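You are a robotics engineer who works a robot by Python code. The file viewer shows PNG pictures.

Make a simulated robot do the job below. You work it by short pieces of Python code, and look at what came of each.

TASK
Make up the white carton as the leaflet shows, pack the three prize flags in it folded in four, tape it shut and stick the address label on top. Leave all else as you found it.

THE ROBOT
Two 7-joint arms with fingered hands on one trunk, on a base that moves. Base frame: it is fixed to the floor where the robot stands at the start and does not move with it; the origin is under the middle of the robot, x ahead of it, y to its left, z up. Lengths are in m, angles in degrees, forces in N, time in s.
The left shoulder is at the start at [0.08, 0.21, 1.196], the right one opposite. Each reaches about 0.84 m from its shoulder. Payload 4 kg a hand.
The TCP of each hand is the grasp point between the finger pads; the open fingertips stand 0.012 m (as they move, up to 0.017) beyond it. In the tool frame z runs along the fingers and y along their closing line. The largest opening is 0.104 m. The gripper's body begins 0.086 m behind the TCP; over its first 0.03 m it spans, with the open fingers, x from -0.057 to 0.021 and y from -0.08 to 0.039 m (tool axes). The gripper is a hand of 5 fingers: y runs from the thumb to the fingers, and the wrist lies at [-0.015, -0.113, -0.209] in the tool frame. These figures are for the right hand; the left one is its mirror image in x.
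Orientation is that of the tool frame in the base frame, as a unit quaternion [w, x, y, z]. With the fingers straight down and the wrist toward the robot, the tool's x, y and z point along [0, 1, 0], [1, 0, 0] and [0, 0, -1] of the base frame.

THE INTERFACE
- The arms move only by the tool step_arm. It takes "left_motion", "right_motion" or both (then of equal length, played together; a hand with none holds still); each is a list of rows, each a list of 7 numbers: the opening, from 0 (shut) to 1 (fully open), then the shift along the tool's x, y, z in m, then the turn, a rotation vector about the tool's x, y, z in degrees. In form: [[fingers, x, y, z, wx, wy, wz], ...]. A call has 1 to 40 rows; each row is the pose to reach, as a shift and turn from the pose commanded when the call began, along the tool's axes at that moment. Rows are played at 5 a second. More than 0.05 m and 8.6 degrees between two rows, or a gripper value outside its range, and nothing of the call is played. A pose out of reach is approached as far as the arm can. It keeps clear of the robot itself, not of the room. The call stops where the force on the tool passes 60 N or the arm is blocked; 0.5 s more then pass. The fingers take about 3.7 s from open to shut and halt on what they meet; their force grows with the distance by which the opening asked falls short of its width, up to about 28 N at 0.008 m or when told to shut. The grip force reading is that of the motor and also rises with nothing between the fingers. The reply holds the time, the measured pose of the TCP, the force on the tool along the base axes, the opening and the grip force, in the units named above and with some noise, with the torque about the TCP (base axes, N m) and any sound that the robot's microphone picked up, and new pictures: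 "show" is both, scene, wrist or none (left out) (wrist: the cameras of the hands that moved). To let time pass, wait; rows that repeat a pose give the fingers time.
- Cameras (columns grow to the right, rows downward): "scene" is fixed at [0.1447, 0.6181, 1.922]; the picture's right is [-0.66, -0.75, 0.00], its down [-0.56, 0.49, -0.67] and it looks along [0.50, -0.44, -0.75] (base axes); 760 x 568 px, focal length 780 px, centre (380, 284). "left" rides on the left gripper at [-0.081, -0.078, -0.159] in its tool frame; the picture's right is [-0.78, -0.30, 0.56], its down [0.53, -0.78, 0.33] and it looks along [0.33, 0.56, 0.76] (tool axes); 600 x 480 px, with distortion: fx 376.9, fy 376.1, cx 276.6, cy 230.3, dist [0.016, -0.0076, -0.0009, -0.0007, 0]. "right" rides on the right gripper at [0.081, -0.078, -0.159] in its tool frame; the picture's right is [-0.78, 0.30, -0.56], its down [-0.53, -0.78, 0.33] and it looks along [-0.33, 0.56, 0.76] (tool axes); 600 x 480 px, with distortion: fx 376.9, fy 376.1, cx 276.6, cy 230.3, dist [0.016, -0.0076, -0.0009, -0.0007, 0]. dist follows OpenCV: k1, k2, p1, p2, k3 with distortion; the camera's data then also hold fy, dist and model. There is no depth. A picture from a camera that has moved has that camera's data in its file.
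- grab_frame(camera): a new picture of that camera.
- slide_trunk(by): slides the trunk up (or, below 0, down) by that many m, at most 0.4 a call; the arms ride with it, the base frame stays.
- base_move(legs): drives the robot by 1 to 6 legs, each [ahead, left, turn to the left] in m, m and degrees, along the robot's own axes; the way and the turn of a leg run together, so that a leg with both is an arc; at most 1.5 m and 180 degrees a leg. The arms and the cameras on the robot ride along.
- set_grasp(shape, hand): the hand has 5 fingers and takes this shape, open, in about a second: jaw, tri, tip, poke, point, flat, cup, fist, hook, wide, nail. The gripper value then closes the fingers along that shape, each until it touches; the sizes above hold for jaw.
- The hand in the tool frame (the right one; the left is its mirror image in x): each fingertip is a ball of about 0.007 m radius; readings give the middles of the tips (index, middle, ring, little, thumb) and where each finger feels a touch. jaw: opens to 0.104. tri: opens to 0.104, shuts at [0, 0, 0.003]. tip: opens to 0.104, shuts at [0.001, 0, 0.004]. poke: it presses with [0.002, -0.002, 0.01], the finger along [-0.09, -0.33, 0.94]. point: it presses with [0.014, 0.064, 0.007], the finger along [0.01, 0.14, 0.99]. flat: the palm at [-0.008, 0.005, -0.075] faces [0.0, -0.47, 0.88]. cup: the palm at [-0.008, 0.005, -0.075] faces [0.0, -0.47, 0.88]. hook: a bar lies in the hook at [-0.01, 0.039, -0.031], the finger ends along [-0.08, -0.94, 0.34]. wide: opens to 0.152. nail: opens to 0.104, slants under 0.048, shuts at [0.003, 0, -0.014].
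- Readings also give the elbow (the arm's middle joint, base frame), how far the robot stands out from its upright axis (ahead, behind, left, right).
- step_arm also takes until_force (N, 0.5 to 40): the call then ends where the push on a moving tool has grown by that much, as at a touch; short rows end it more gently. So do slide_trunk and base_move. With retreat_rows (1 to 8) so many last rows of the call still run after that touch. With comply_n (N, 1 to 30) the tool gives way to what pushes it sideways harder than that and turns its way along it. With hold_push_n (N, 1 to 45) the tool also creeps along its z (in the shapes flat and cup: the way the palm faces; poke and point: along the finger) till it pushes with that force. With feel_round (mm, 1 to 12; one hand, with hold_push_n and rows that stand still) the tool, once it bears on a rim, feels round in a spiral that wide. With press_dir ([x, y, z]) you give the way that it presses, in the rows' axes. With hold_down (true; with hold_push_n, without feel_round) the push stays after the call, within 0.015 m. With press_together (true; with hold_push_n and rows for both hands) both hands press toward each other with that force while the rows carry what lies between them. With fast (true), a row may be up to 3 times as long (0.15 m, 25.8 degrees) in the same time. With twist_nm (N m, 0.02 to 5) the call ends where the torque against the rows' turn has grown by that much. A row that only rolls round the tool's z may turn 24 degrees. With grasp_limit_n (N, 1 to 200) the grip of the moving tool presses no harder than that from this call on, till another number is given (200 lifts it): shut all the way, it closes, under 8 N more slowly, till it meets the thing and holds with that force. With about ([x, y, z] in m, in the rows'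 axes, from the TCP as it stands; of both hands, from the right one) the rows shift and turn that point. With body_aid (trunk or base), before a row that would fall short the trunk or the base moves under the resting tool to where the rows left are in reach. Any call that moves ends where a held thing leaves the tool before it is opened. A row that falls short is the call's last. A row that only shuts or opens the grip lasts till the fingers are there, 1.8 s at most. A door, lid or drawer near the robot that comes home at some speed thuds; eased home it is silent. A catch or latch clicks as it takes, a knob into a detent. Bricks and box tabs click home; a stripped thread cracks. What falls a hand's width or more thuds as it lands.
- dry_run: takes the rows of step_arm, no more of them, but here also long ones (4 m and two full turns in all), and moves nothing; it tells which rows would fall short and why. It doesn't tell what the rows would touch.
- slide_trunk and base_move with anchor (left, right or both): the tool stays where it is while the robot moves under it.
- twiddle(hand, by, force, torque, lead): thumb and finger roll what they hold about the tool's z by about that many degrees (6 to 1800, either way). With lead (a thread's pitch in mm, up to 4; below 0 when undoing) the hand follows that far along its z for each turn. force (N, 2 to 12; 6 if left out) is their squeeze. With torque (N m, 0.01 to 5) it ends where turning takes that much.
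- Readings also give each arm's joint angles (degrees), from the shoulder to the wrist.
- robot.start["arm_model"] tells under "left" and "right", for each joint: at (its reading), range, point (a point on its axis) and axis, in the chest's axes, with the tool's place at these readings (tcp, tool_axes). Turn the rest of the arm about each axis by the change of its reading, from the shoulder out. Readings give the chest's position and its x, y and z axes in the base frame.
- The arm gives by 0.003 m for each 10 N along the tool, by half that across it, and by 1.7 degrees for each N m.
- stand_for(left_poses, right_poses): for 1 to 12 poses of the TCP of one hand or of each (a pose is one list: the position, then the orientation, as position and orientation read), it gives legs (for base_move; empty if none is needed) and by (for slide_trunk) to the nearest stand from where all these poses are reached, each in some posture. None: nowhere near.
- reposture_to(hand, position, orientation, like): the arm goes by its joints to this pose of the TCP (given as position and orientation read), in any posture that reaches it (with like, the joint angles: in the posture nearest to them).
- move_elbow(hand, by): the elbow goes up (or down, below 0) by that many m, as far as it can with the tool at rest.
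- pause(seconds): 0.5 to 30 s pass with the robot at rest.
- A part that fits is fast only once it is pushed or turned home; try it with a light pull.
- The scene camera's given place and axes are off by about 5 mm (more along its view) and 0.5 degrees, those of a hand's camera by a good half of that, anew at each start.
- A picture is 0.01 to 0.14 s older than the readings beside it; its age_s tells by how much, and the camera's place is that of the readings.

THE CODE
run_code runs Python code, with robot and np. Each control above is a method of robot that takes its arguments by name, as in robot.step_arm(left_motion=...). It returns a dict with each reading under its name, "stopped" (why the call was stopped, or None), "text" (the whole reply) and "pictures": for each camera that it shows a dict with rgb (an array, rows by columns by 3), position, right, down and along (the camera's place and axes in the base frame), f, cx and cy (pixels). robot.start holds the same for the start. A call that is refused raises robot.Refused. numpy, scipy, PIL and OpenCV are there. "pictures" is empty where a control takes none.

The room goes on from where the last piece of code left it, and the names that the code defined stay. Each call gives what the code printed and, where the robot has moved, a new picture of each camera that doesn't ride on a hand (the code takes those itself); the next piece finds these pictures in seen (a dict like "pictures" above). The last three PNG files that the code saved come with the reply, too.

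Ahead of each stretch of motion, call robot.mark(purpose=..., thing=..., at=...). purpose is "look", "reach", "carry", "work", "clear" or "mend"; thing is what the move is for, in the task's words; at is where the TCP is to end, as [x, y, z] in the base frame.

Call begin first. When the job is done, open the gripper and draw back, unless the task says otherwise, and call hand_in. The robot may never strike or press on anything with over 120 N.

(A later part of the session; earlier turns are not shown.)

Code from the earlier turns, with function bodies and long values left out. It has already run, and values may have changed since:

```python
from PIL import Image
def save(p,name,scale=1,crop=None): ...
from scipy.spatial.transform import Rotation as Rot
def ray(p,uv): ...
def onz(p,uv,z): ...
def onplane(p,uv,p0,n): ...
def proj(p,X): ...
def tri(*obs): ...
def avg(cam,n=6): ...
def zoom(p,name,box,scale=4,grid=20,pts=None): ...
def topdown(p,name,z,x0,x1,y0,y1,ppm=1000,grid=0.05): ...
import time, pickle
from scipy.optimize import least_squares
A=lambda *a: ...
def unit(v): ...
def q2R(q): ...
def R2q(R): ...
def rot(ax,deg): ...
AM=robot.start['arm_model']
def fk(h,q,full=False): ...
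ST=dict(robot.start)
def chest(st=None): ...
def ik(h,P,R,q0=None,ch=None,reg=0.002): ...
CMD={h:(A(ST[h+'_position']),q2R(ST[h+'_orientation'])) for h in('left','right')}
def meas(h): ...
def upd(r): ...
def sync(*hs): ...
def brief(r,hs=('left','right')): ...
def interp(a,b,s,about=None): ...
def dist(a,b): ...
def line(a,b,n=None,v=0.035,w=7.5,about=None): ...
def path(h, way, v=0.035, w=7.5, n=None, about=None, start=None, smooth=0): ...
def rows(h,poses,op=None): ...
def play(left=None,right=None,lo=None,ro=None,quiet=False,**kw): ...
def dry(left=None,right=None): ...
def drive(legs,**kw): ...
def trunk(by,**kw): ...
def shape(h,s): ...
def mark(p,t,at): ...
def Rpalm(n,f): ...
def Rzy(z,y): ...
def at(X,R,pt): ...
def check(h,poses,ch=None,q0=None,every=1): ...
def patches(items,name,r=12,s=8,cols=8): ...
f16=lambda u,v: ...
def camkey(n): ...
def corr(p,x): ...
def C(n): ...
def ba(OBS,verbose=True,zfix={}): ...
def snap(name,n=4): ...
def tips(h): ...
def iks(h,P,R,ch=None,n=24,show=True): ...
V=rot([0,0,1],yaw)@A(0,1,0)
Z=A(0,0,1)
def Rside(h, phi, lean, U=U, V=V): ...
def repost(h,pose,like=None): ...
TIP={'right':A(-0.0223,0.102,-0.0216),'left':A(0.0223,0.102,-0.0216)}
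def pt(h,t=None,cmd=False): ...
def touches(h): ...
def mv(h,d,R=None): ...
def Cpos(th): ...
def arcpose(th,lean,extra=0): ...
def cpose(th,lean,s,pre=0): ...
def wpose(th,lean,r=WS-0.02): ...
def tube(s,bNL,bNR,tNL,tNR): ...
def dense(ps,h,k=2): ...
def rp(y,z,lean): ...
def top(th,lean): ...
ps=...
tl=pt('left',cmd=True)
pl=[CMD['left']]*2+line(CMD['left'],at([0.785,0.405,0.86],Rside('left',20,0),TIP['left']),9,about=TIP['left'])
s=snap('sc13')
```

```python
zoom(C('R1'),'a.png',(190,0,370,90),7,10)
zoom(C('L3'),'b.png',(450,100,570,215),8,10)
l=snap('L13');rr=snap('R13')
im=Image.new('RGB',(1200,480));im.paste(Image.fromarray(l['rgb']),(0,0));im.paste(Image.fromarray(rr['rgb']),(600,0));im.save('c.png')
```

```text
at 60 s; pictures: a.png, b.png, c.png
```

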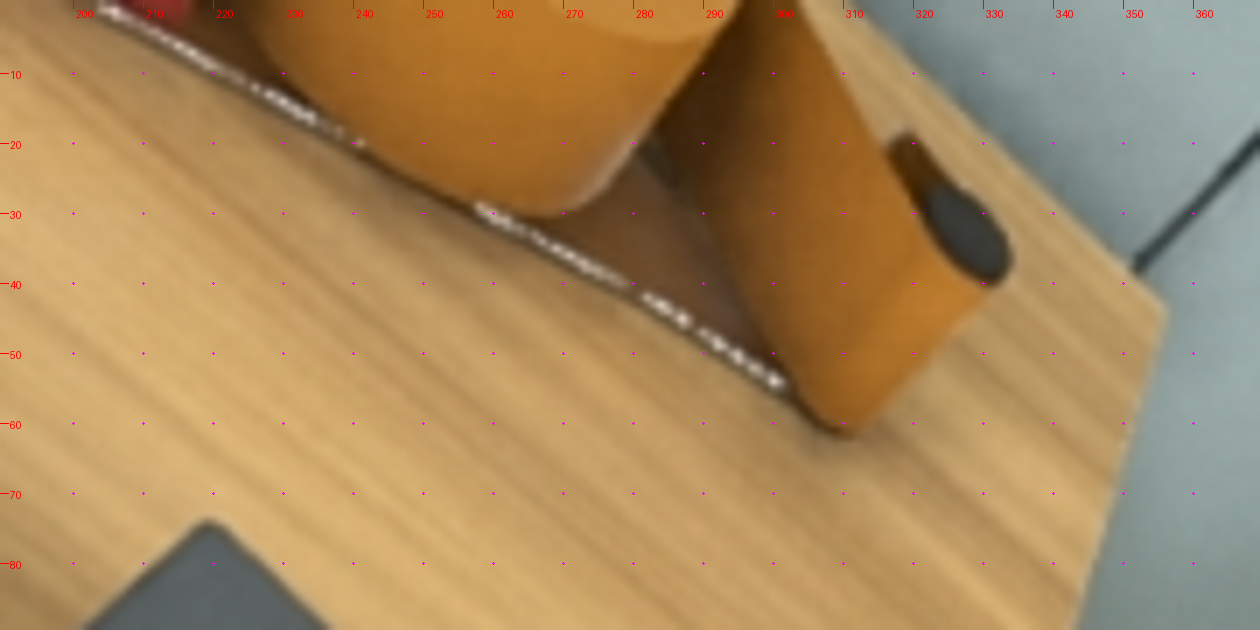

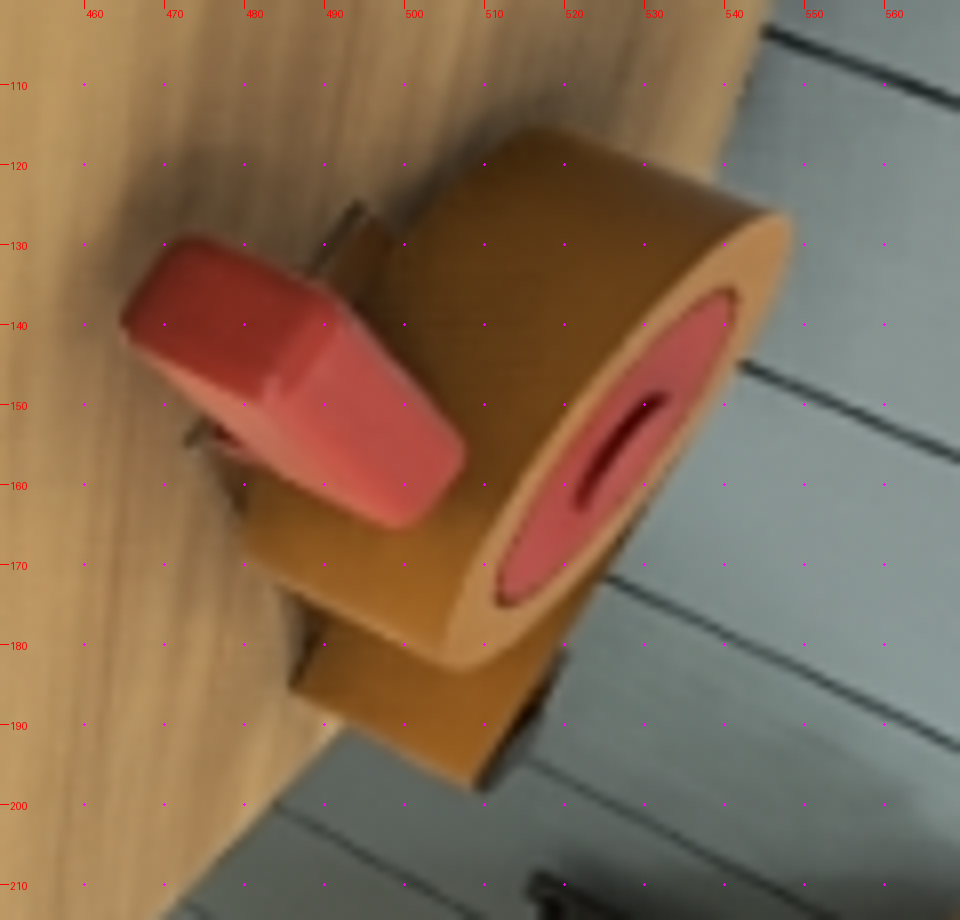

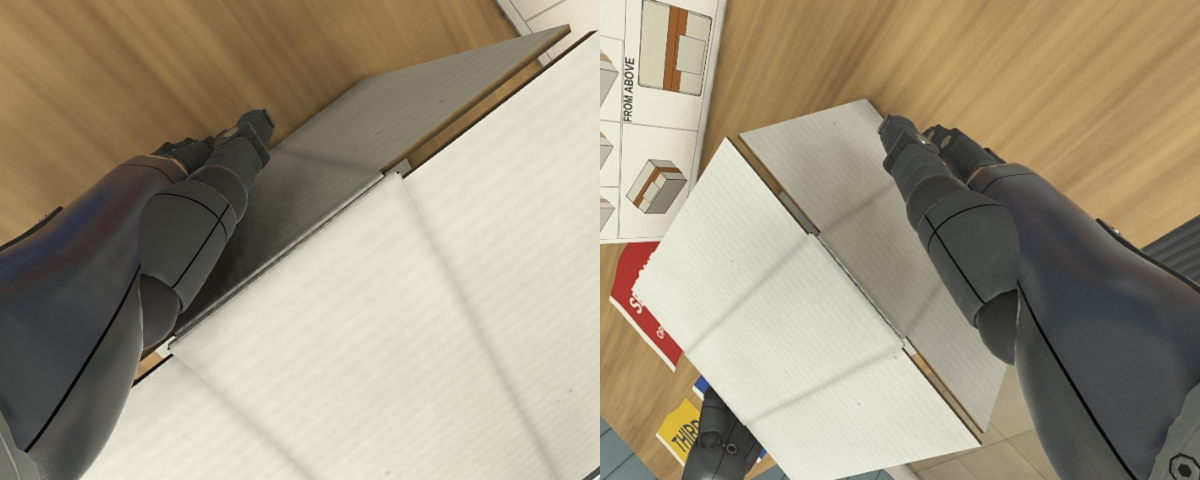

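```python
s0=C('sc0');r1=C('R1');l3=C('L3')
print('roller top',tri((s0,(368.7,123.6)),(r1,(328,33))))
print('blade top',tri((s0,(357,124.7)),(r1,(318,19))))
print('hub',tri((s0,(326,146.3)),(l3,(526.5,155))))
print('butt top a',tri((s0,(299.3,208.5)),(l3,(491,136))))
print('butt top b',tri((s0,(307,210)),(l3,(482.5,149))))
print('butt bot a',tri((s0,(300.2,217.5)),(l3,(473,129))))
print('butt bot b',tri((s0,(308,220)),(l3,(465,139.5))))
print('neck top a',tri((s0,(323,168.7)),(l3,(507.5,156))))
print('neck top b',tri((s0,(331,170.5)),(l3,(501,165))))
print('plate a',tri((s0,(308.5,185)),(l3,(494,125))))
print('plate b',tri((s0,(331,190.5)),(l3,(472.5,154.5))))
for n,uv in[('roll L',(301.3,147)),('roll R',(351,147)),('roll far',(326,130.7)),('roll near',(326,162.3)),('rollerL',(363.5,123.6)),('rollerR',(374,123.6))]: print(n,onz(s0,uv,0.853))
topdown(s0,'a.png',0.853,1.05,1.35,-0.35,0.0,3000,0.02)
```

```text
roller top (array([ 1.2226, -0.2972,  0.8555]), [0.0003, 0.0003])
blade top (array([ 1.2366, -0.2748,  0.8541]), [0.0009, 0.0009])
hub (array([ 1.2267, -0.1779,  0.8522]), [0.001, 0.001])
butt top a (array([ 1.1188, -0.022 ,  0.8411]), [0.0013, 0.0013])
butt top b (array([ 1.1021, -0.03  ,  0.8429]), [0.0001, 0.0001])
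butt bot a (array([ 1.1187, -0.0228,  0.8148]), [0.0003, 0.0003])
butt bot b (array([ 1.1036, -0.0308,  0.8139]), [0.0006, 0.0006])
neck top a (array([ 1.1795, -0.1327,  0.8438]), [0.0001, 0.0001])
neck top b (array([ 1.1653, -0.1421,  0.8434]), [0.0007, 0.0007])
plate a (array([ 1.2008, -0.106 ,  0.8003]), [0.0007, 0.0007])
plate b (array([ 1.1537, -0.1315,  0.8002]), [0.0004, 0.0004])
roll L [ 1.2578 -0.1357  0.853 ]
roll R [ 1.1874 -0.2166  0.853 ]
roll far [ 1.2672 -0.2113  0.853 ]
roll near [ 1.1829 -0.144   0.853 ]
rollerL [ 1.2323 -0.2902  0.853 ]
rollerR [ 1.217  -0.3079  0.853 ]
at 60 s; pictures: a.png
```

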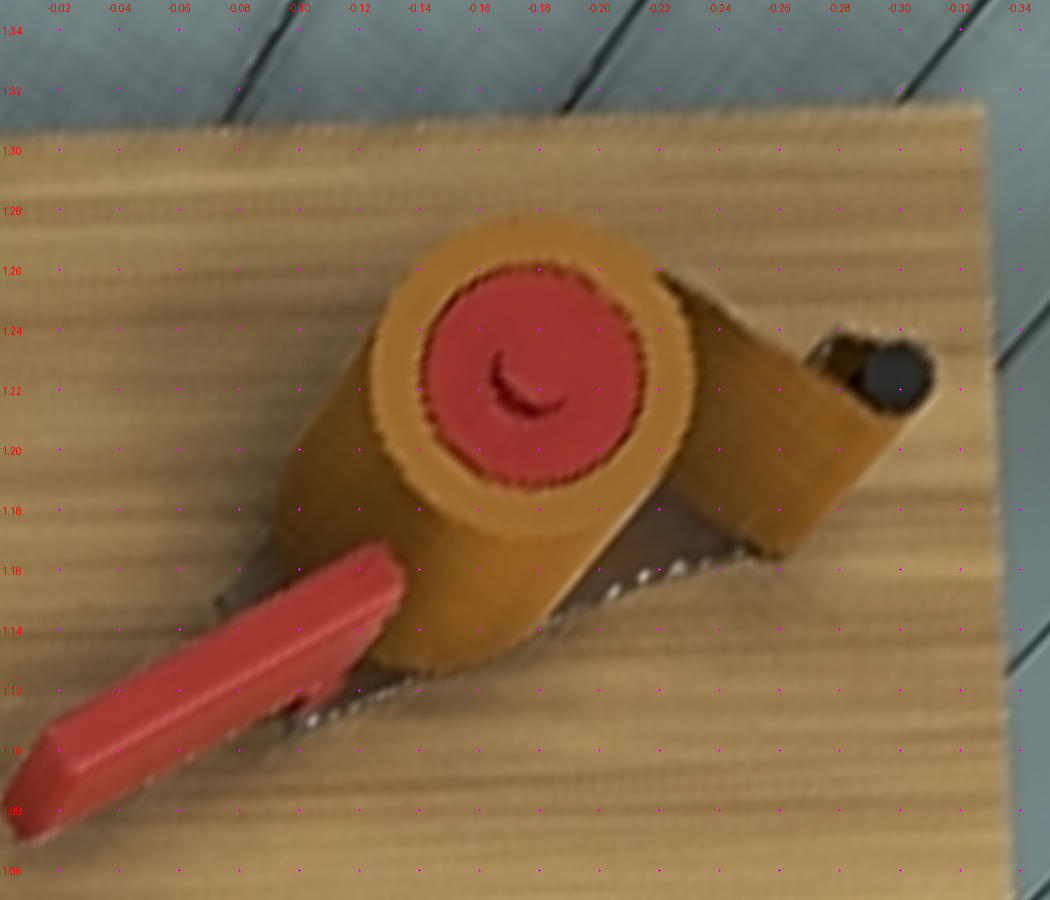

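```python
GP={'right':A(-0.01,0.086,-0.031),'left':A(0.01,0.086,-0.031)}
yawc=-4.3;Uc=rot(Z,yawc)@A(1,0,0);Vc=rot(Z,yawc)@A(0,1,0)
cen=A(0.788,0.238,0.892)
def grip(h,phi,gap,c=cen):
    sg=1 if h=='right' else -1
    return at(c-sg*Vc*(0.1315+0.007+gap),Rside(h,phi,0,Uc,Vc),GP[h])
def carried(pose,c0,c1,Rw): return c1+Rw@(pose[0]-c0),Rw@pose[1]
def evalpath(h,poses,ch=None,q0=None):
    q=A(q0 if q0 is not None else ST[h+'_joint angles']);rg=A(AM[h]['range']);mm=999;ee=0;els=[];qs=[]
    for P,R in poses:
        q,e,a,el=ikc(h,P,R,q,ch);mm=min(mm,np.min(np.minimum(q-rg[:,0],rg[:,1]-q)));ee=max(ee,e+a*0.002);els.append(el);qs.append(q)
    return mm,ee,np.array(els),np.array(qs)
def ikc(h,P,R,q0,ch=None):
    c,Rc=ch if ch is not None else chest()
    Pl=Rc.T@(P-c);Rl_=Rc.T@R;rg=A(AM[h]['range']);q0=np.clip(q0,rg[:,0]+.5,rg[:,1]-.5)
    def f(q):
        p,r=fk(h,q);m=np.minimum(q-rg[:,0],rg[:,1]-q)
        return np.r_[(p-Pl)*100,Rot.from_matrix(r@Rl_.T).as_rotvec()*20,(q-q0)*0.002,np.maximum(0,25-m)*0.003]
    s=least_squares(f,q0,bounds=(rg[:,0],rg[:,1]),max_nfev=25)
    e=f(s.x);p,r,pts=fk(h,s.x,True)
    return s.x,np.linalg.norm(e[:3])/100,np.degrees(np.linalg.norm(e[3:6])/20),c+Rc@pts[3]
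c1=A(0.83,0.08,0.9415)
t_=time.time()
for turn,phis in((-90,(0,25)),(90,(70,90,110))):
  for yw in(-85.7,94.3):
    for h in('left','right'):
      for phi in phis:
        g=grip(h,phi,0);ps=line(CMD[h],g,3)
        for s_ in np.linspace(0,1,7)[1:]:
            Rw=rot(Z,yw*s_)@rot(Vc,turn*s_);ps.append(carried(g,cen,cen+(c1-cen)*s_+Z*0.09*np.sin(np.pi*s_),Rw))
        mm,ee,els,qs=evalpath(h,ps)
        print(turn,yw,h,phi,'margin %.0f err %.3f'%(mm,ee),qs[-1].round(0),els[-1].round(2))
print(time.time()-t_)
```

```text
-90 -85.7 left 0 margin 0 err 0.135 [ 11.  71. -46.   2. 123. -96. -21.] [0.57 0.33 1.08]
-90 -85.7 left 25 margin 0 err 0.170 [ 11.  62. -38.   2. 133. -98. -28.] [0.55 0.32 1.04]
-90 -85.7 right 0 margin 0 err 0.078 [ -61.   51.    8.   36.  -90. -110.  172.] [0.41 0.04 0.99]
-90 -85.7 right 25 margin 0 err 0.076 [ -55.   48.  -13.   20.  -90. -114.  172.] [0.43 0.01 0.98]
-90 94.3 left 0 margin 0 err 0.059 [ -57.   45.    6.   43.  -90. -110.  172.] [0.41 0.1  0.97]
-90 94.3 left 25 margin 0 err 0.058 [ -50.   43.  -15.   27.  -91. -115.  172.] [0.43 0.12 0.96]
-90 94.3 right 0 margin 0 err 0.130 [  5.  70.  -6.   2.  85. -93. -21.] [ 0.58 -0.18  1.08]
-90 94.3 right 25 margin 0 err 0.166 [  5.  62.   2.   2.  96. -95. -29.] [ 0.55 -0.18  1.04]
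90 -85.7 left 70 margin 0 err 0.132 [-19.  93. -93.   2.  84. -97.  26.] [0.59 0.18 1.21]
90 -85.7 left 90 margin 0 err 0.112 [-12.  93. -80.   2.  87. -95.  18.] [0.6  0.22 1.21]
90 -85.7 left 110 margin 0 err 0.100 [ -5.  91. -81.   2. 104. -94.   9.] [0.6  0.26 1.2 ]
90 -85.7 right 70 margin 2 err 0.000 [-71.  68.  72.  99. -44. -91. 169.] [0.37 0.11 1.08]
90 -85.7 right 90 margin 0 err 0.013 [-80.  89.  88.  88. -86. -67. 172.] [0.33 0.14 1.19]
90 -85.7 right 110 margin 11 err 0.000 [-66.  59.  38.  71. 116. 100.  11.] [0.39 0.08 1.03]
90 94.3 left 70 margin 0 err 0.029 [-65.  65.  70. 103. -40. -98. 163.] [0.4  0.01 1.06]
90 94.3 left 90 margin 0 err 0.000 [-69.  61.  58.  95. -55. -95. 172.] [0.38 0.02 1.04]
90 94.3 left 110 margin 0 err 0.013 [ 104.  -66. -117.   85.  -79.  -86.  172.] [ 0.35 -0.    1.07]
90 94.3 right 70 margin 0 err 0.146 [-23.  92. -44.   2.  38. -95.  31.] [ 0.58 -0.05  1.19]
90 94.3 right 90 margin 0 err 0.121 [-16.  93. -80.   2.  88. -93.  23.] [ 0.6  -0.09  1.21]
90 94.3 right 110 margin 0 err 0.123 [  -7.   91. -147.    2.   -5.   89.  172.] [ 0.6  -0.13  1.22]
4.7903406620025635
at 60 s; pictures: none, as the robot has not moved
```

```python
c1=A(0.81,0.12,0.9415)
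for turn,phis in((-90,(-15,0,15)),):
  for yw in(-40.7,49.3):
    for h in('left','right'):
      for phi in phis:
        g=grip(h,phi,0);ps=line(CMD[h],g,3)
        for s_ in np.linspace(0,1,7)[1:]:
            Rw=rot(Z,yw*s_)@rot(Vc,turn*s_);ps.append(carried(g,cen,cen+(c1-cen)*s_+Z*0.09*np.sin(np.pi*s_),Rw))
        mm,ee,els,qs=evalpath(h,ps)
        P,R=ps[-1]
        print(turn,yw,h,phi,'margin %.0f err %.3f'%(mm,ee),qs[2].round(0),qs[-1].round(0),els[-1].round(2),'wrist',(P+R@A(0,-.113,-.209)).round(2))
```

```text
-90 -40.7 left -15 margin 9 err 0.000 [  23.   84.  -77.   13.   97. -106.   81.] [ 39.  54. -52.  44. 117. -76.   6.] [0.47 0.42 1.01] wrist [0.78 0.44 1.02]
-90 -40.7 left 0 margin 21 err 0.000 [ 43.  77. -73.  49.  95. -94.  91.] [ 33.  50. -41.  32. 123. -82. -14.] [0.48 0.4  0.99] wrist [0.77 0.45 0.95]
-90 -40.7 left 15 margin 0 err 0.002 [ 56.  70. -72.  70.  89. -83.  91.] [ 21.  56. -32.   2. 133. -97. -38.] [0.52 0.36 1.02] wrist [0.77 0.44 0.88]
-90 -40.7 right -15 margin 0 err 0.000 [-12.  71. -28.  31.  55. -97. 128.] [-35.  22. -32.  86. -64. -91. 172.] [ 0.39 -0.11  0.91] wrist [0.49 0.15 1.02]
-90 -40.7 right 0 margin 0 err 0.011 [ -9.  59. -30.  58.  46. -94. 134.] [-67.  17.   9.  79. -90. -78. 172.] [ 0.32 -0.09  0.9 ] wrist [0.48 0.16 0.95]
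-90 -40.7 right 15 margin 0 err 0.028 [ -8.  49. -31.  76.  33. -90. 135.] [-34.  17. -35.  72. -90. -86. 172.] [ 0.37 -0.13  0.9 ] wrist [0.49 0.16 0.88]
-90 49.3 left -15 margin 0 err 0.000 [  23.   84.  -77.   13.   97. -106.   81.] [ 40.  21. -99. 108. -54. -88. 172.] [0.37 0.35 0.92] wrist [0.49 0.09 1.02]
-90 49.3 left 0 margin 0 err 0.007 [ 43.  77. -73.  49.  95. -94.  91.] [ 100.    4. -147.   99.  -84.  -68.  172.] [0.28 0.3  0.9 ] wrist [0.48 0.08 0.95]
-90 49.3 left 15 margin 18 err 0.000 [ 56.  70. -72.  70.  89. -83.  91.] [ 73. -46. -56.  85. -20.  44.  63.] [0.22 0.06 0.99] wrist [0.49 0.08 0.88]
-90 49.3 right -15 margin 16 err 0.000 [-12.  71. -28.  31.  55. -97. 128.] [ 16.  42. -21.  55.  88. -71.  16.] [ 0.48 -0.21  0.96] wrist [ 0.78 -0.2   1.02]
-90 49.3 right 0 margin 18 err 0.000 [ -9.  59. -30.  58.  46. -94. 134.] [ 11.  39. -12.  46.  99. -73.  -7.] [ 0.47 -0.19  0.95] wrist [ 0.77 -0.21  0.95]
-90 49.3 right 15 margin 21 err 0.000 [ -8.  49. -31.  76.  33. -90. 135.] [  6.  43.  -4.  24. 112. -82. -32.] [ 0.49 -0.18  0.96] wrist [ 0.77 -0.2   0.88]
at 60 s; pictures: none, as the robot has not moved
```

```python
gl=[grip('left',6,0.012,cen+Z*0.002),grip('left',6,0.003)];gr=[grip('right',6,0.03,cen+Z*0.01),grip('right',6,0.003)]
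pr=path('right',gr,v=0.025,w=6,smooth=.7,about=GP['right']);pl=path('left',gl,n=len(pr),about=GP['left'])
mark('reach','white carton',pr[-1][0])
r=play(pl,pr)
r=play(line(CMD['left'],grip('left',6,-0.005),2),line(CMD['right'],grip('right',6,-0.005),2),until_force=10)
print(touches('left'),touches('right'));print(tips('left'),tips('right'))
```

```text
t 61.9 stopped: None
  l P [0.7969 0.3121 0.9541] err [-0.2  0.8  0. ] 0.4deg F [-0.7, -1.5, -0.1] T [0.29, -0.37, 0.04] open 0.0 gf 0.0 q [49, 74, -72, 59, 92, -89, 91]
  r P [0.7854 0.1627 0.9497] err [-0.6 -1.5 -4.4] 0.4deg F [0.5, -8.0, 4.2] T [0.11, 0.0, 0.28] open 0.0 gf 0.0 q [-10, 53, -24, 66, 37, -94, 132]
  | left_touch: [[-0.0117, 0.0912, -0.0154], -, -, -, [-0.0255, 0.0045, -0.0644]]
  | right_touch: [[0.0121, 0.0933, -0.0198], [-0.0108, 0.1042, -0.0157], -, -, [0.0265, 0.0024, -0.0649]]
  | left joints allow a turn about the tool's z of: [150.0, -40.0]
  | right joints allow a turn about the tool's z of: [80.0, -110.0]
  | stops so far: 1, the hardest at 62 N
t 63.0 stopped: stopped in row 2 (left hand): the force on the tool changed by as much as was asked; the commanded pose now lies on the row's line, as far along as the tool got
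  l P [0.7964 0.3118 0.9544] err [-0.1  8.5  0.3] 0.5deg F [0.1, -0.7, -0.2] T [0.4, -0.32, 0.02] open 0.096 gf 0.2 q [49, 74, -72, 59, 91, -89, 92]
  r P [0.7867 0.1635 0.9492] err [ 0.1 -8.7 -4.9] 0.5deg F [0.0, -7.1, 1.8] T [0.13, 0.11, 0.22] open 0.0 gf 0.1 q [-10, 53, -24, 66, 37, -94, 132]
  | left_touch: [-, -, -, -, [-0.0239, 0.0048, -0.0652]]
  | right_touch: [-, -, [-0.0322, 0.094, -0.0169], -, [0.0224, 0.0023, -0.0663]]
  | left joints allow a turn about the tool's z of: [150.0, -40.0]
  | right joints allow a turn about the tool's z of: [80.0, -110.0]
  | stops so far: 1, the hardest at 62 N
  | stopped in row 2 (left hand): the force on the tool changed by as much as was asked; the commanded pose now lies on the row's line, as far along as the tool got
[None, None, None, None, [0.8214, 0.3699, 0.9835]] [None, None, [0.7576, 0.107, 0.8709], None, [0.8014, 0.1024, 0.98]]
[[0.8206 0.3804 0.8827]
 [0.7984 0.3794 0.8706]
 [0.7761 0.3808 0.8773]
 [0.7522 0.386  0.8999]
 [0.8444 0.3767 0.9301]] [[0.8007 0.0959 0.8769]
 [0.7797 0.0988 0.8643]
 [0.7572 0.1008 0.8709]
 [0.7321 0.1004 0.8931]
 [0.8251 0.0933 0.9248]]
at 63 s; pictures: scene
```

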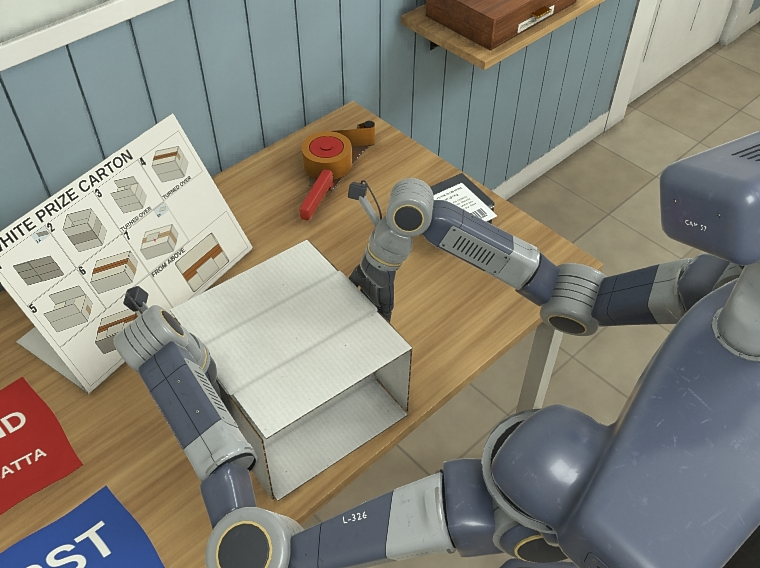

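```python
def rotabout(pose,X,Rw,d=(0,0,0)): return A(X)+Rw@(pose[0]-A(X))+A(d),Rw@pose[1]
a=rotabout(CMD['left'],[0.8,0.37,0.98],rot(Uc,-5.5),-Vc*0.001+Z*-0.003)
b=rotabout(CMD['right'],[0.8,0.102,0.98],rot(Uc,4.5),Vc*0.001+Z*0.003)
mark('reach','white carton',b[0])
r=play(line(CMD['left'],a,2),line(CMD['right'],b,2))
print(touches('left'),touches('right'))
ga,gb=CMD['left'],CMD['right']
mark('carry','white carton',gb[0]+Z*0.04)
r=play(line(ga,mv('left',[0,0,.04]),3),line(gb,mv('right',[0,0,.04]),3))
print(touches('left'),touches('right'))
s=snap('sc14');zoom(s,'a.png',(130,200,480,520),3)
```

```text
t 64.1 stopped: None
  l P [0.7966 0.3131 0.9575] err [0.4 4.5 0.4] 1.6deg F [-1.0, 3.3, 1.4] T [1.41, -0.47, 0.12] open 0.0 gf 0.0 q [49, 73, -70, 56, 94, -90, 89]
  r P [0.7862 0.1639 0.9568] err [-0.7 -2.8 -0.2] 0.9deg F [-0.5, -12.5, 1.1] T [-0.24, 0.07, 0.08] open 0.0 gf 0.0 q [-9, 51, -23, 68, 39, -92, 131]
  | left_touch: [[-0.0114, 0.0959, -0.0219], [0.0106, 0.1061, -0.0162], [0.032, 0.0968, -0.0207], -, [-0.0406, 0.0529, -0.0407]]
  | right_touch: [[0.0127, 0.0962, -0.0212], [-0.0112, 0.1058, -0.0171], [-0.0333, 0.0975, -0.0215], [-0.0539, 0.0741, -0.033], [0.041, 0.0536, -0.0408]]
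  | left joints allow a turn about the tool's z of: [140.0, -40.0]
  | right joints allow a turn about the tool's z of: [90.0, -100.0]
  | stops so far: 1, the hardest at 62 N
[[0.8199, 0.3713, 0.8808], [0.7992, 0.3716, 0.867], [0.7769, 0.3733, 0.875], None, [0.8439, 0.3691, 0.9306]] [[0.8017, 0.1039, 0.8792], [0.779, 0.1057, 0.8664], [0.7561, 0.1069, 0.8736], [0.7331, 0.1079, 0.8975], [0.8251, 0.1014, 0.9286]]
t 65.2 stopped: None
  l P [0.7972 0.3139 0.9952] err [ 1.   5.3 -1.9] 1.6deg F [-0.1, 8.2, -2.8] T [1.21, -0.45, -0.14] open 0.096 gf 0.0 q [49, 76, -67, 57, 95, -94, 92]
  r P [0.7867 0.1617 0.9956] err [-0.2 -5.  -1.4] 1.5deg F [-1.3, -15.7, 1.0] T [-0.47, 0.16, 0.09] open 0.096 gf 0.0 q [-10, 56, -21, 68, 39, -98, 134]
  | left_touch: [[-0.0122, 0.0958, -0.0208], [0.0109, 0.106, -0.0157], [0.0326, 0.096, -0.0195], -, -]
  | right_touch: [[0.0115, 0.0934, -0.0204], [-0.0109, 0.1032, -0.015], [-0.0331, 0.0966, -0.0191], [-0.0556, 0.0731, -0.0306], -]
  | left joints allow a turn about the tool's z of: [150.0, -40.0]
  | right joints allow a turn about the tool's z of: [80.0, -110.0]
  | stops so far: 1, the hardest at 62 N
[[0.8207, 0.3711, 0.9182], [0.7989, 0.372, 0.9045], [0.7762, 0.3726, 0.9129], None, None] [[0.8007, 0.1028, 0.9207], [0.7797, 0.1054, 0.9074], [0.7568, 0.1064, 0.9129], [0.7319, 0.1078, 0.9367], None]
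at 65 s; pictures: scene, a.png
```

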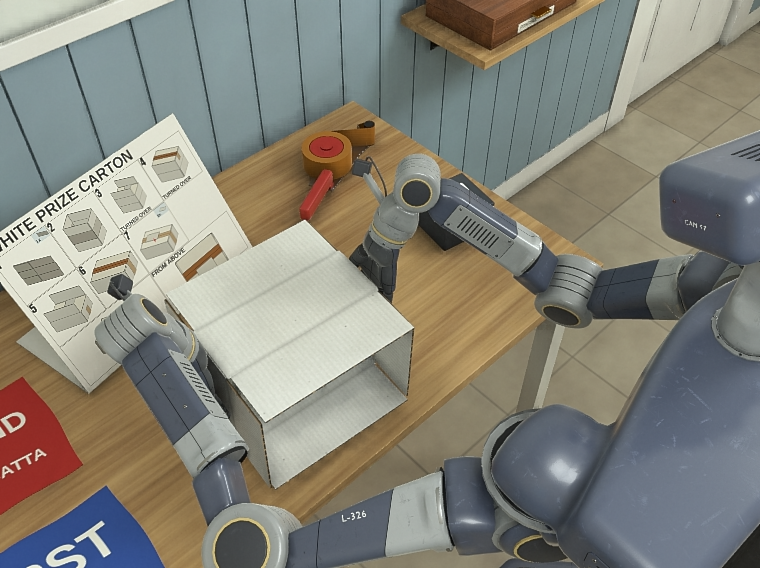

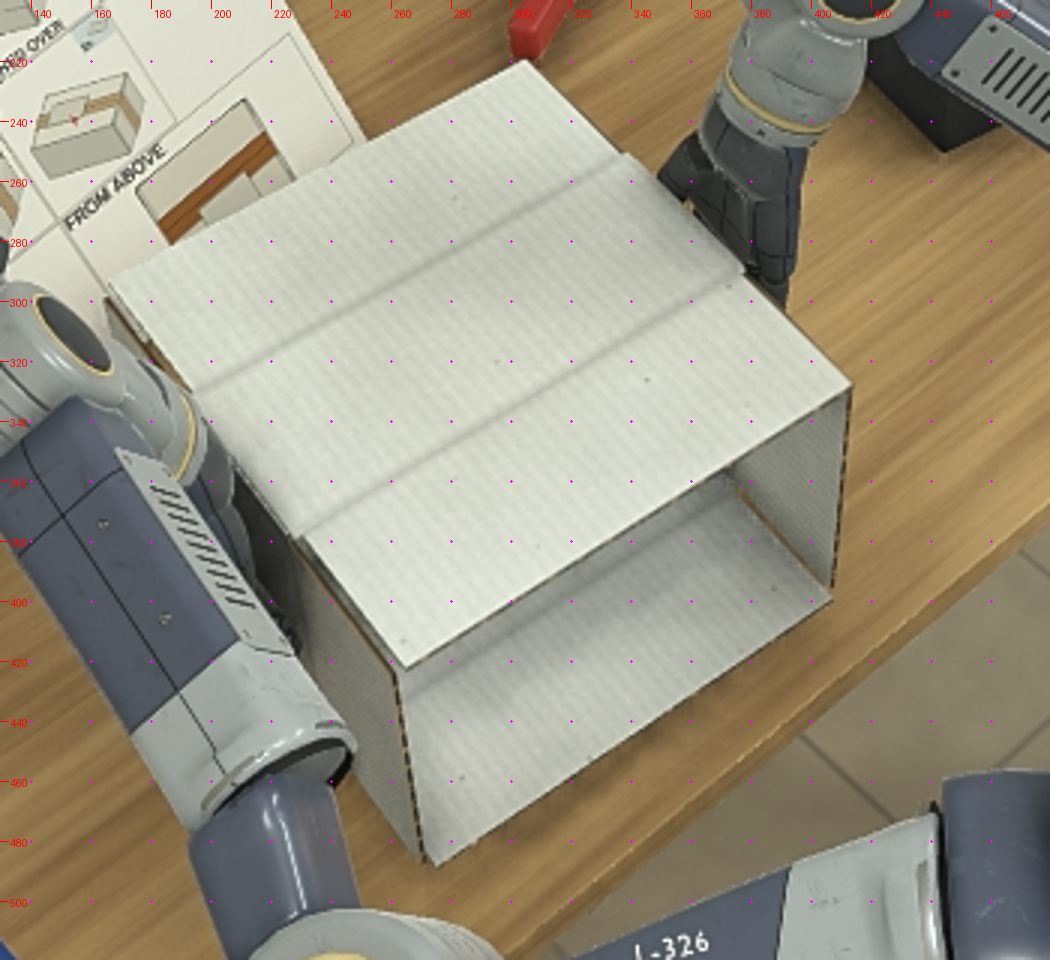

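```python
c0=A(0.788,0.238,0.931);c1=A(0.79,0.08,0.953)
ga,gb=CMD['left'],CMD['right'];pl=[];pr=[]
N=16
for i in range(1,N+1):
    s_=i/N;e=0.5*s_+0.5*(3*s_**2-2*s_**3)
    Rw=rot(Z,4.3*e)@rot(Vc,-90*e);a=np.radians(90*e)
    c=c0+(c1-c0)*e;c[2]=0.8+0.092*np.cos(a)+0.1415*np.sin(a)+0.039*(1-e)+0.0115*e+0.01*np.sin(np.pi*e)
    pl.append(carried(ga,c0,c,Rw));pr.append(carried(gb,c0,c,Rw))
d=dry(pl,pr)
if 'every row' in d['text']:
    mark('carry','white carton',pr[-1][0])
    r=play(pl,pr)
    print(touches('left'),touches('right'))
    s=snap('sc15');zoom(s,'a.png',(200,130,550,450),3)
```

```text
every row is in reach
left fingertips at the last pose, as now bent (base frame): [[0.801, 0.211, 0.974], [0.815, 0.21, 0.953], [0.806, 0.211, 0.93], [0.785, 0.214, 0.905], [0.752, 0.218, 0.998]]
right fingertips at the last pose, as now bent (base frame): [[0.801, -0.051, 0.976], [0.814, -0.05, 0.954], [0.806, -0.05, 0.931], [0.783, -0.051, 0.907], [0.753, -0.057, 0.999]]
t 69.1 stopped: None
  l P [0.7259 0.1569 0.9555] err [ 2.   5.9 -0.3] 1.7deg F [-3.5, 4.9, -3.6] T [-0.32, -0.46, 1.37] open 0.096 gf 0.1 q [108, 22, -120, 97, 140, -18, -32]
  r P [0.7261 0.0023 0.9563] err [ 2.1 -6.5 -1. ] 1.8deg F [-0.9, -16.3, 3.2] T [-0.91, 0.72, 0.11] open 0.096 gf 0.0 q [22, -9, -23, 98, 98, -28, -12]
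  | left_touch: [[-0.0121, 0.0927, -0.0182], [0.0107, 0.1032, -0.014], [0.0324, 0.0951, -0.0184], -, -]
  | right_touch: [-, [-0.0105, 0.1047, -0.0166], [-0.0333, 0.0957, -0.0202], [-0.0549, 0.0736, -0.0326], -]
  | left joints allow a turn about the tool's z of: [0.0, -200.0]
  | right joints allow a turn about the tool's z of: [0.0, 0.0]
  | stops so far: 1, the hardest at 62 N
[[0.8011, 0.2123, 0.9741], [0.8146, 0.2124, 0.9526], [0.8076, 0.2127, 0.93], None, None] [None, [0.8146, -0.0569, 0.9536], [0.8072, -0.056, 0.93], [0.7842, -0.0576, 0.906], None]
at 69 s; pictures: scene, a.png
```

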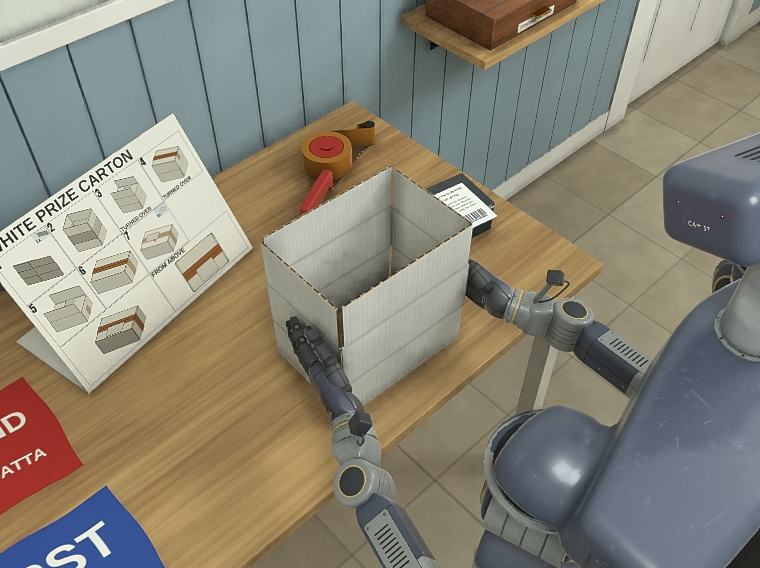

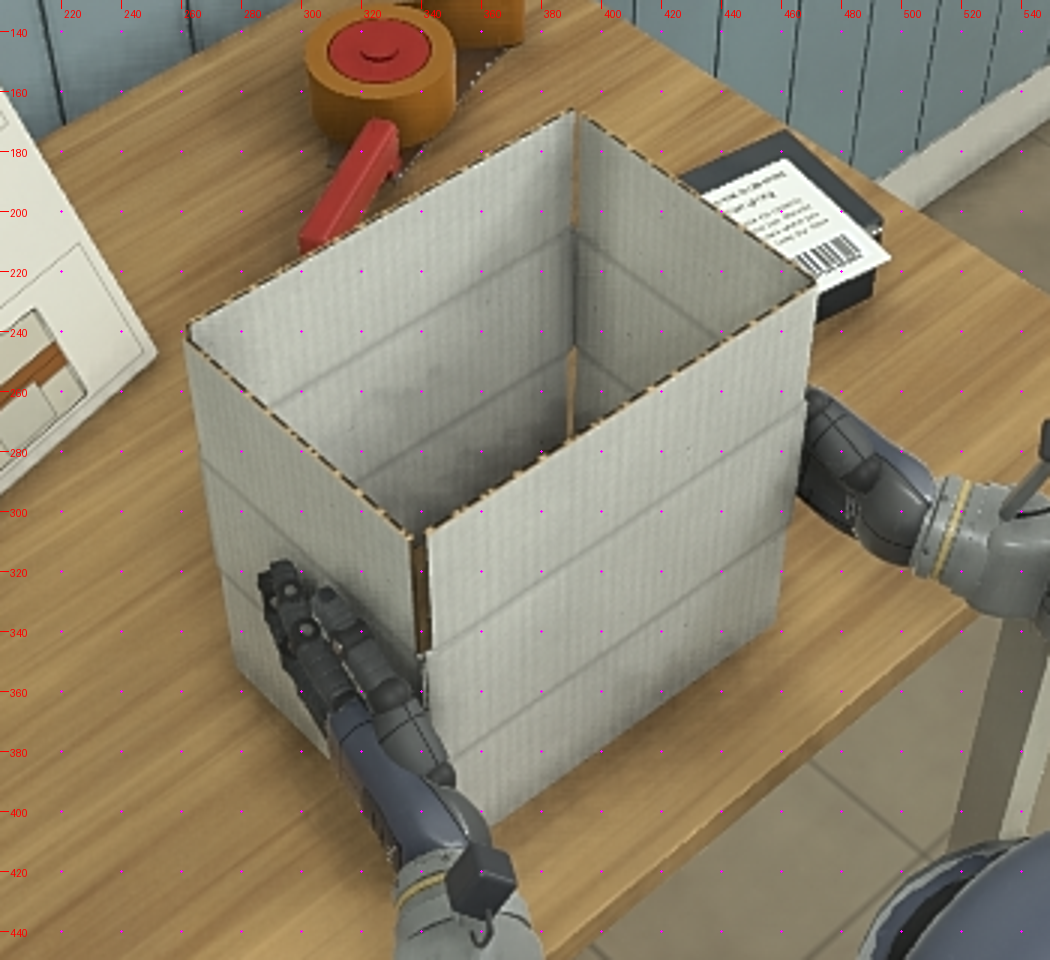

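```python
mark('carry','white carton',CMD['right'][0]-Z*0.012)
ga,gb=CMD['left'],CMD['right']
r=play(line(ga,mv('left',[0,0,-.012]),3),line(gb,mv('right',[0,0,-.012]),3))
print(touches('left'),touches('right'))
mark('clear','white carton',CMD['right'][0]+A(0,-.035,0))
r=play(line(CMD['left'],mv('left',[0,.035,0]),3),line(CMD['right'],mv('right',[0,-.035,0]),3))
s=snap('sc16');zoom(s,'a.png',(200,130,550,450),3)
```

```text
t 70.2 stopped: None
  l P [0.7254 0.1559 0.9452] err [1.5 4.9 1.4] 1.5deg F [-3.5, 4.3, -0.9] T [-0.13, -0.78, 1.56] open 0.0 gf 0.0 q [108, 22, -121, 95, 144, -20, -38]
  r P [0.7257 0.002  0.9451] err [ 1.7 -6.8 -0.2] 1.8deg F [-0.6, -16.7, 4.6] T [-0.74, 0.41, 0.0] open 0.0 gf 0.1 q [22, -9, -23, 96, 102, -28, -17]
  | left_touch: [[-0.0115, 0.0936, -0.0189], [0.0099, 0.1037, -0.0147], [0.0321, 0.0958, -0.0187], -, -]
  | right_touch: [[0.0124, 0.0938, -0.0198], [-0.0096, 0.1033, -0.0148], [-0.032, 0.0962, -0.0201], -, -]
  | left joints allow a turn about the tool's z of: [150.0, -200.0]
  | right joints allow a turn about the tool's z of: [0.0, -150.0]
  | stops so far: 1, the hardest at 62 N
[[0.8013, 0.2119, 0.964], [0.8144, 0.2119, 0.9439], [0.808, 0.212, 0.9209], None, None] [[0.8009, -0.0557, 0.9642], [0.8137, -0.0549, 0.9434], [0.8073, -0.0564, 0.9202], None, None]
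t 72.1 stopped: None
  l P [0.7234 0.186  0.9432] err [-0.5 -0.  -0.6] 0.5deg F [-3.6, -4.7, -3.4] T [-0.15, -0.61, 0.71] open 0.0 gf 0.1 q [106, 26, -116, 93, 145, -25, -34]
  r P [ 0.7236 -0.0253  0.9452] err [-0.4  0.9 -0.1] 0.4deg F [-1.0, -5.3, 2.3] T [-0.57, 0.53, 0.74] open 0.096 gf 0.0 q [24, -8, -18, 95, 99, -37, -13]
  | left joints allow a turn about the tool's z of: [150.0, -200.0]
  | right joints allow a turn about the tool's z of: [170.0, -160.0]
  | stops so far: 1, the hardest at 62 N
at 72 s; pictures: scene, a.png
```

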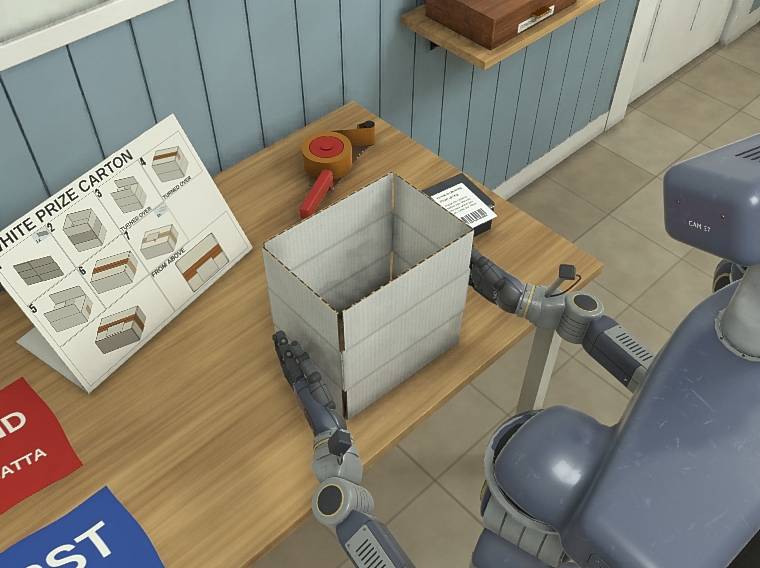

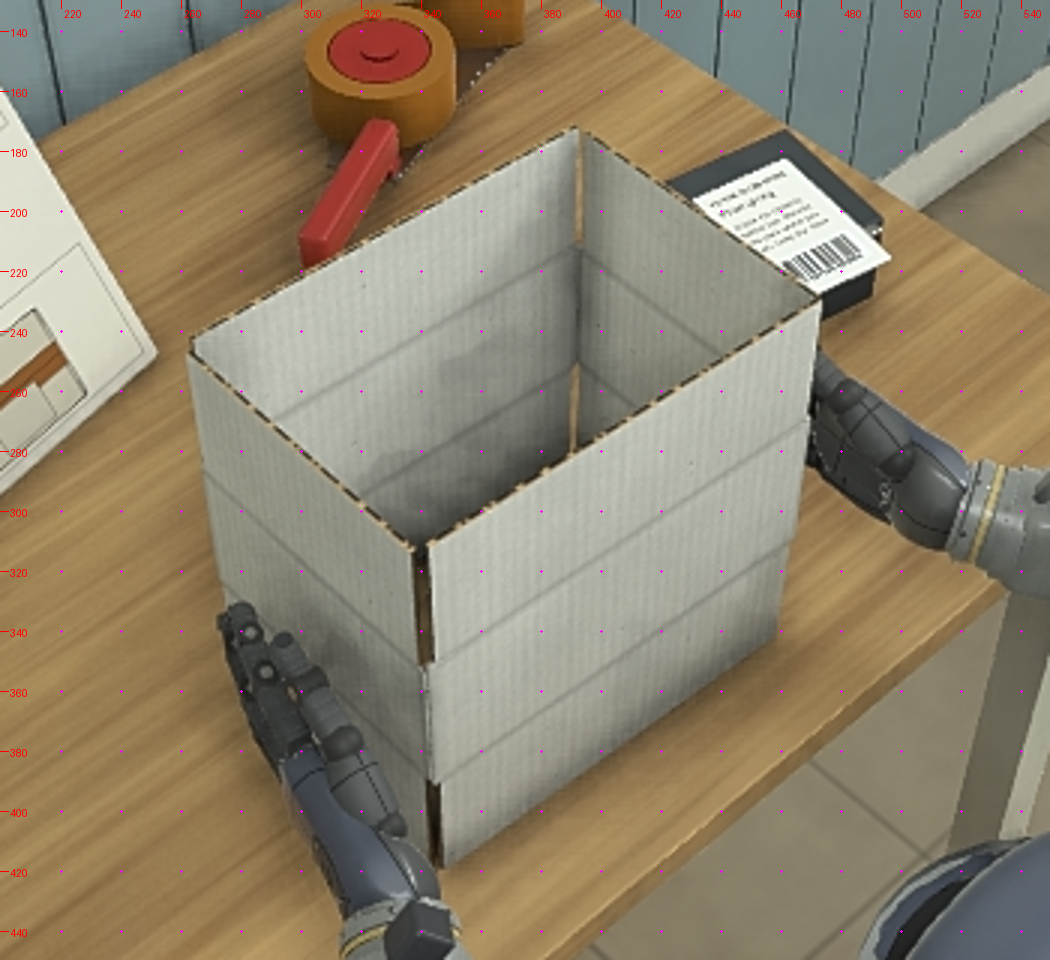

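```python
for n,uv,z in[('FL',(262.5,245),1.083),('FR',(392.5,172),1.083),('NR',(472.5,229),1.083),('NL',(340,311.5),1.083),('bNL',(345.5,418.5),.8),('bNR',(458.5,344.5),.8),('hNL',(341.5,352),.993),('hFL',(267.5,286),.993),('hNR',(469,270),.993),('lNL',(343.5,390),.89),('lNR',(462,310),.89)]:
    print(n,onz(s,uv,z))
X_=A(1,0,0);Y_=A(0,1,0)
def foldpose(h,ang,r,phi,lean,hz=0.993,xc=0.80,yl=0.2105,yr=-0.0535,off=0.009):
    sg=1 if h=='right' else -1;a=np.radians(ang)
    H=A(xc,yr if h=='right' else yl,hz)
    d=sg*Y_*np.sin(a)+Z*np.cos(a);n=-sg*Y_*np.cos(a)+Z*np.sin(a)
    return at(H+d*r+n*off,Rside(h,phi,lean,X_,Y_),TIP[h])
ch=(A(0.224,0.052,1.196+0.13),np.eye(3))
for h in('left','right'):
    st=(CMD[h][0]+Z*0.13,CMD[h][1])
    ps=line(st,foldpose(h,0,.06,45,15,off=.025),4,about=TIP[h])+[foldpose(h,a,.06,p,l) for a,p,l in[(0,35,15),(30,28,12),(60,20,8),(90,14,3),(130,10,0)]]
    mm,ee,els,qs=evalpath(h,ps,ch);print(h,mm,ee);print(qs.round(0));print(els.round(2))
```

```text
FL [0.8717 0.2113 1.083 ]
FR [ 0.8683 -0.0465  1.083 ]
NR [ 0.6891 -0.05    1.083 ]
NL [0.6959 0.2055 1.083 ]
bNL [0.6985 0.2046 0.8   ]
bNR [ 0.6838 -0.0457  0.8   ]
hNL [0.6942 0.2082 0.993 ]
hFL [0.8709 0.2144 0.993 ]
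hNR [ 0.6857 -0.0502  0.993 ]
lNL [0.696  0.2072 0.89  ]
lNR [ 0.6886 -0.0491  0.89  ]
left 10.110804295652372 1.5043103378517113e-05
[[  93.   42. -115.  103.  146.   -7.  -13.]
 [  80.   64. -116.  108.  151.    6.   13.]
 [  69.   85. -118.  109.  154.    8.   41.]
 [  62.   99. -119.  105.  151.   -2.   67.]
 [  56.  104. -117.   99.  146.  -14.   83.]
 [  46.  108. -119.   94.  142.  -20.   97.]
 [  36.  108. -120.   86.  139.  -29.  106.]
 [  27.  105. -123.   77.  136.  -36.  112.]
 [  24.   99. -124.   70.  134.  -41.  112.]]
[[0.27 0.47 1.11]
 [0.33 0.54 1.2 ]
 [0.39 0.55 1.31]
 [0.42 0.53 1.38]
 [0.45 0.51 1.41]
 [0.48 0.48 1.43]
 [0.52 0.44 1.43]
 [0.55 0.41 1.41]
 [0.56 0.4  1.38]]
right 22.05034110592132 2.0605301435700396e-05
[[ 25.  -7. -19. 105.  70. -39.  25.]
 [ 25.  -1. -20. 110.  51. -50.  57.]
 [ 24.   9. -20. 111.  44. -64.  79.]
 [ 23.  20. -19. 107.  44. -78.  94.]
 [ 20.  30. -19. 101.  46. -86. 103.]
 [ 14.  37. -22.  95.  44. -90. 110.]
 [  9.  44. -25.  85.  44. -93. 115.]
 [  6.  48. -28.  75.  43. -93. 118.]
 [  5.  48. -30.  68.  42. -91. 116.]]
[[ 0.25 -0.14  1.03]
 [ 0.28 -0.15  1.03]
 [ 0.32 -0.17  1.03]
 [ 0.38 -0.2   1.04]
 [ 0.43 -0.21  1.06]
 [ 0.46 -0.2   1.08]
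 [ 0.49 -0.2   1.1 ]
 [ 0.51 -0.19  1.11]
 [ 0.51 -0.19  1.11]]
at 72 s; pictures: none, as the robot has not moved
```

```python
mark('reach','white carton',CMD['right'][0]+Z*0.12)
trunk(0.12)
fp=lambda h,a,r,p,l,off=.009: foldpose(h,a,r,p,l,xc=0.777,yl=0.212,yr=-0.052,off=off)
pl=line(CMD['left'],fp('left',0,.062,35,15,.018),9,about=TIP['left']);pr=line(CMD['right'],fp('right',0,.062,35,15,.018),9,about=TIP['right'])
spec=[(3,32,15),(15,29,14),(28,26,12),(41,23,10),(54,20,8),(67,17,6),(80,15,4),(92,13,3)]
pl+=[fp('left',a,.062,p,l) for a,p,l in spec];pr+=[fp('right',a,.062,p,l) for a,p,l in spec]
d=dry(pl,pr)
if 'every row' in d['text']:
    mark('work','white carton',pr[-1][0])
    r=play(pl,pr)
    print(touches('left'),touches('right'),ST['left_elbow'],ST['right_elbow'])
    l=snap('L17');rr=snap('R17')
    def both(l,rr,name='c.png',k=1.15):
        im=Image.new('RGB',(1200,480));im.paste(Image.fromarray(l['rgb']),(0,0));im.paste(Image.fromarray(rr['rgb']),(600,0));im.resize((int(1200*k),int(480*k)),Image.LANCZOS).save(name)
    both(l,rr)
```

```text
t 74.1 stopped: None
  l P [0.7238 0.1854 1.0629] err [0. 0. 0.] 0.0deg F [-6.2, -6.9, -3.1] T [-0.31, -0.29, 1.15] open 0.0 gf 0.0 q [106, 26, -116, 93, 145, -25, -34]
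  r P [ 0.7235 -0.0257  1.0637] err [0. 0. 0.] 0.0deg F [-1.0, -5.8, 2.0] T [-0.55, 0.32, 0.56] open 0.0 gf 0.0 q [25, -8, -18, 95, 99, -37, -13]
  | stops so far: 1, the hardest at 62 N
[0.2229, 0.0511, 1.3154]
left hand would fall short: row 8, 11 (row 8: the arm would meet the robot's body; short by 0.007 m and 5.0 degrees; another posture of the arm reaches the last pose; with body_aid the robot looks for a place from which the rows are in reach)
left fingertips at the last pose, as now bent (base frame): [[0.809, 0.15, 1.015], [0.789, 0.151, 0.999], [0.765, 0.15, 1.003], [0.738, 0.154, 1.022], [0.827, 0.155, 1.066]]
right fingertips at the last pose, as now bent (base frame): [[0.809, 0.01, 1.015], [0.789, 0.011, 1.0], [0.766, 0.015, 1.005], [0.738, 0.009, 1.023], [0.826, 0.006, 1.066]]
at 74 s; pictures: scene
```

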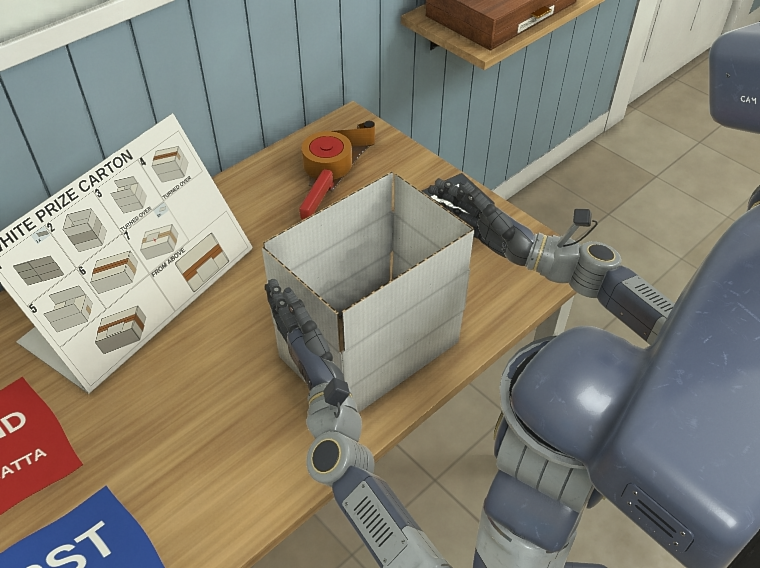

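```python
def both(l,rr,name='c.png',k=1.15):
    im=Image.new('RGB',(1200,480));im.paste(Image.fromarray(l['rgb']),(0,0));im.paste(Image.fromarray(rr['rgb']),(600,0));im.resize((int(1200*k),int(480*k)),Image.LANCZOS).save(name)
print(ST['left_elbow'])
mark('reach','white carton',CMD['left'][0])
r=upd(robot.move_elbow(hand='left',by=-0.04));brief(r,['left']);print(ST['left_elbow'])
d=dry(pl,pr)
```

```text
[0.245, 0.39, 1.05]
t 74.5 stopped: None
  l P [0.7236 0.1858 1.0633] err [-0.2  0.4  0.4] 0.0deg F [-6.2, -7.0, -3.0] T [-0.31, -0.29, 1.16] open 0.0 gf 0.1 q [106, 26, -116, 93, 145, -25, -34]
  | left hand out of reach, approached as far as the arm can: row 1
  | stops so far: 1, the hardest at 62 N
[0.245, 0.39, 1.05]
left hand would fall short: row 8, 11 (row 8: the arm would meet the robot's body; short by 0.007 m and 5.0 degrees; another posture of the arm reaches the last pose; with body_aid the robot looks for a place from which the rows are in reach)
left fingertips at the last pose, as now bent (base frame): [[0.809, 0.15, 1.015], [0.789, 0.151, 0.999], [0.765, 0.15, 1.003], [0.738, 0.154, 1.022], [0.827, 0.155, 1.066]]
right fingertips at the last pose, as now bent (base frame): [[0.809, 0.01, 1.015], [0.789, 0.011, 1.0], [0.766, 0.015, 1.005], [0.738, 0.009, 1.023], [0.826, 0.006, 1.066]]
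at 75 s; pictures: scene
```

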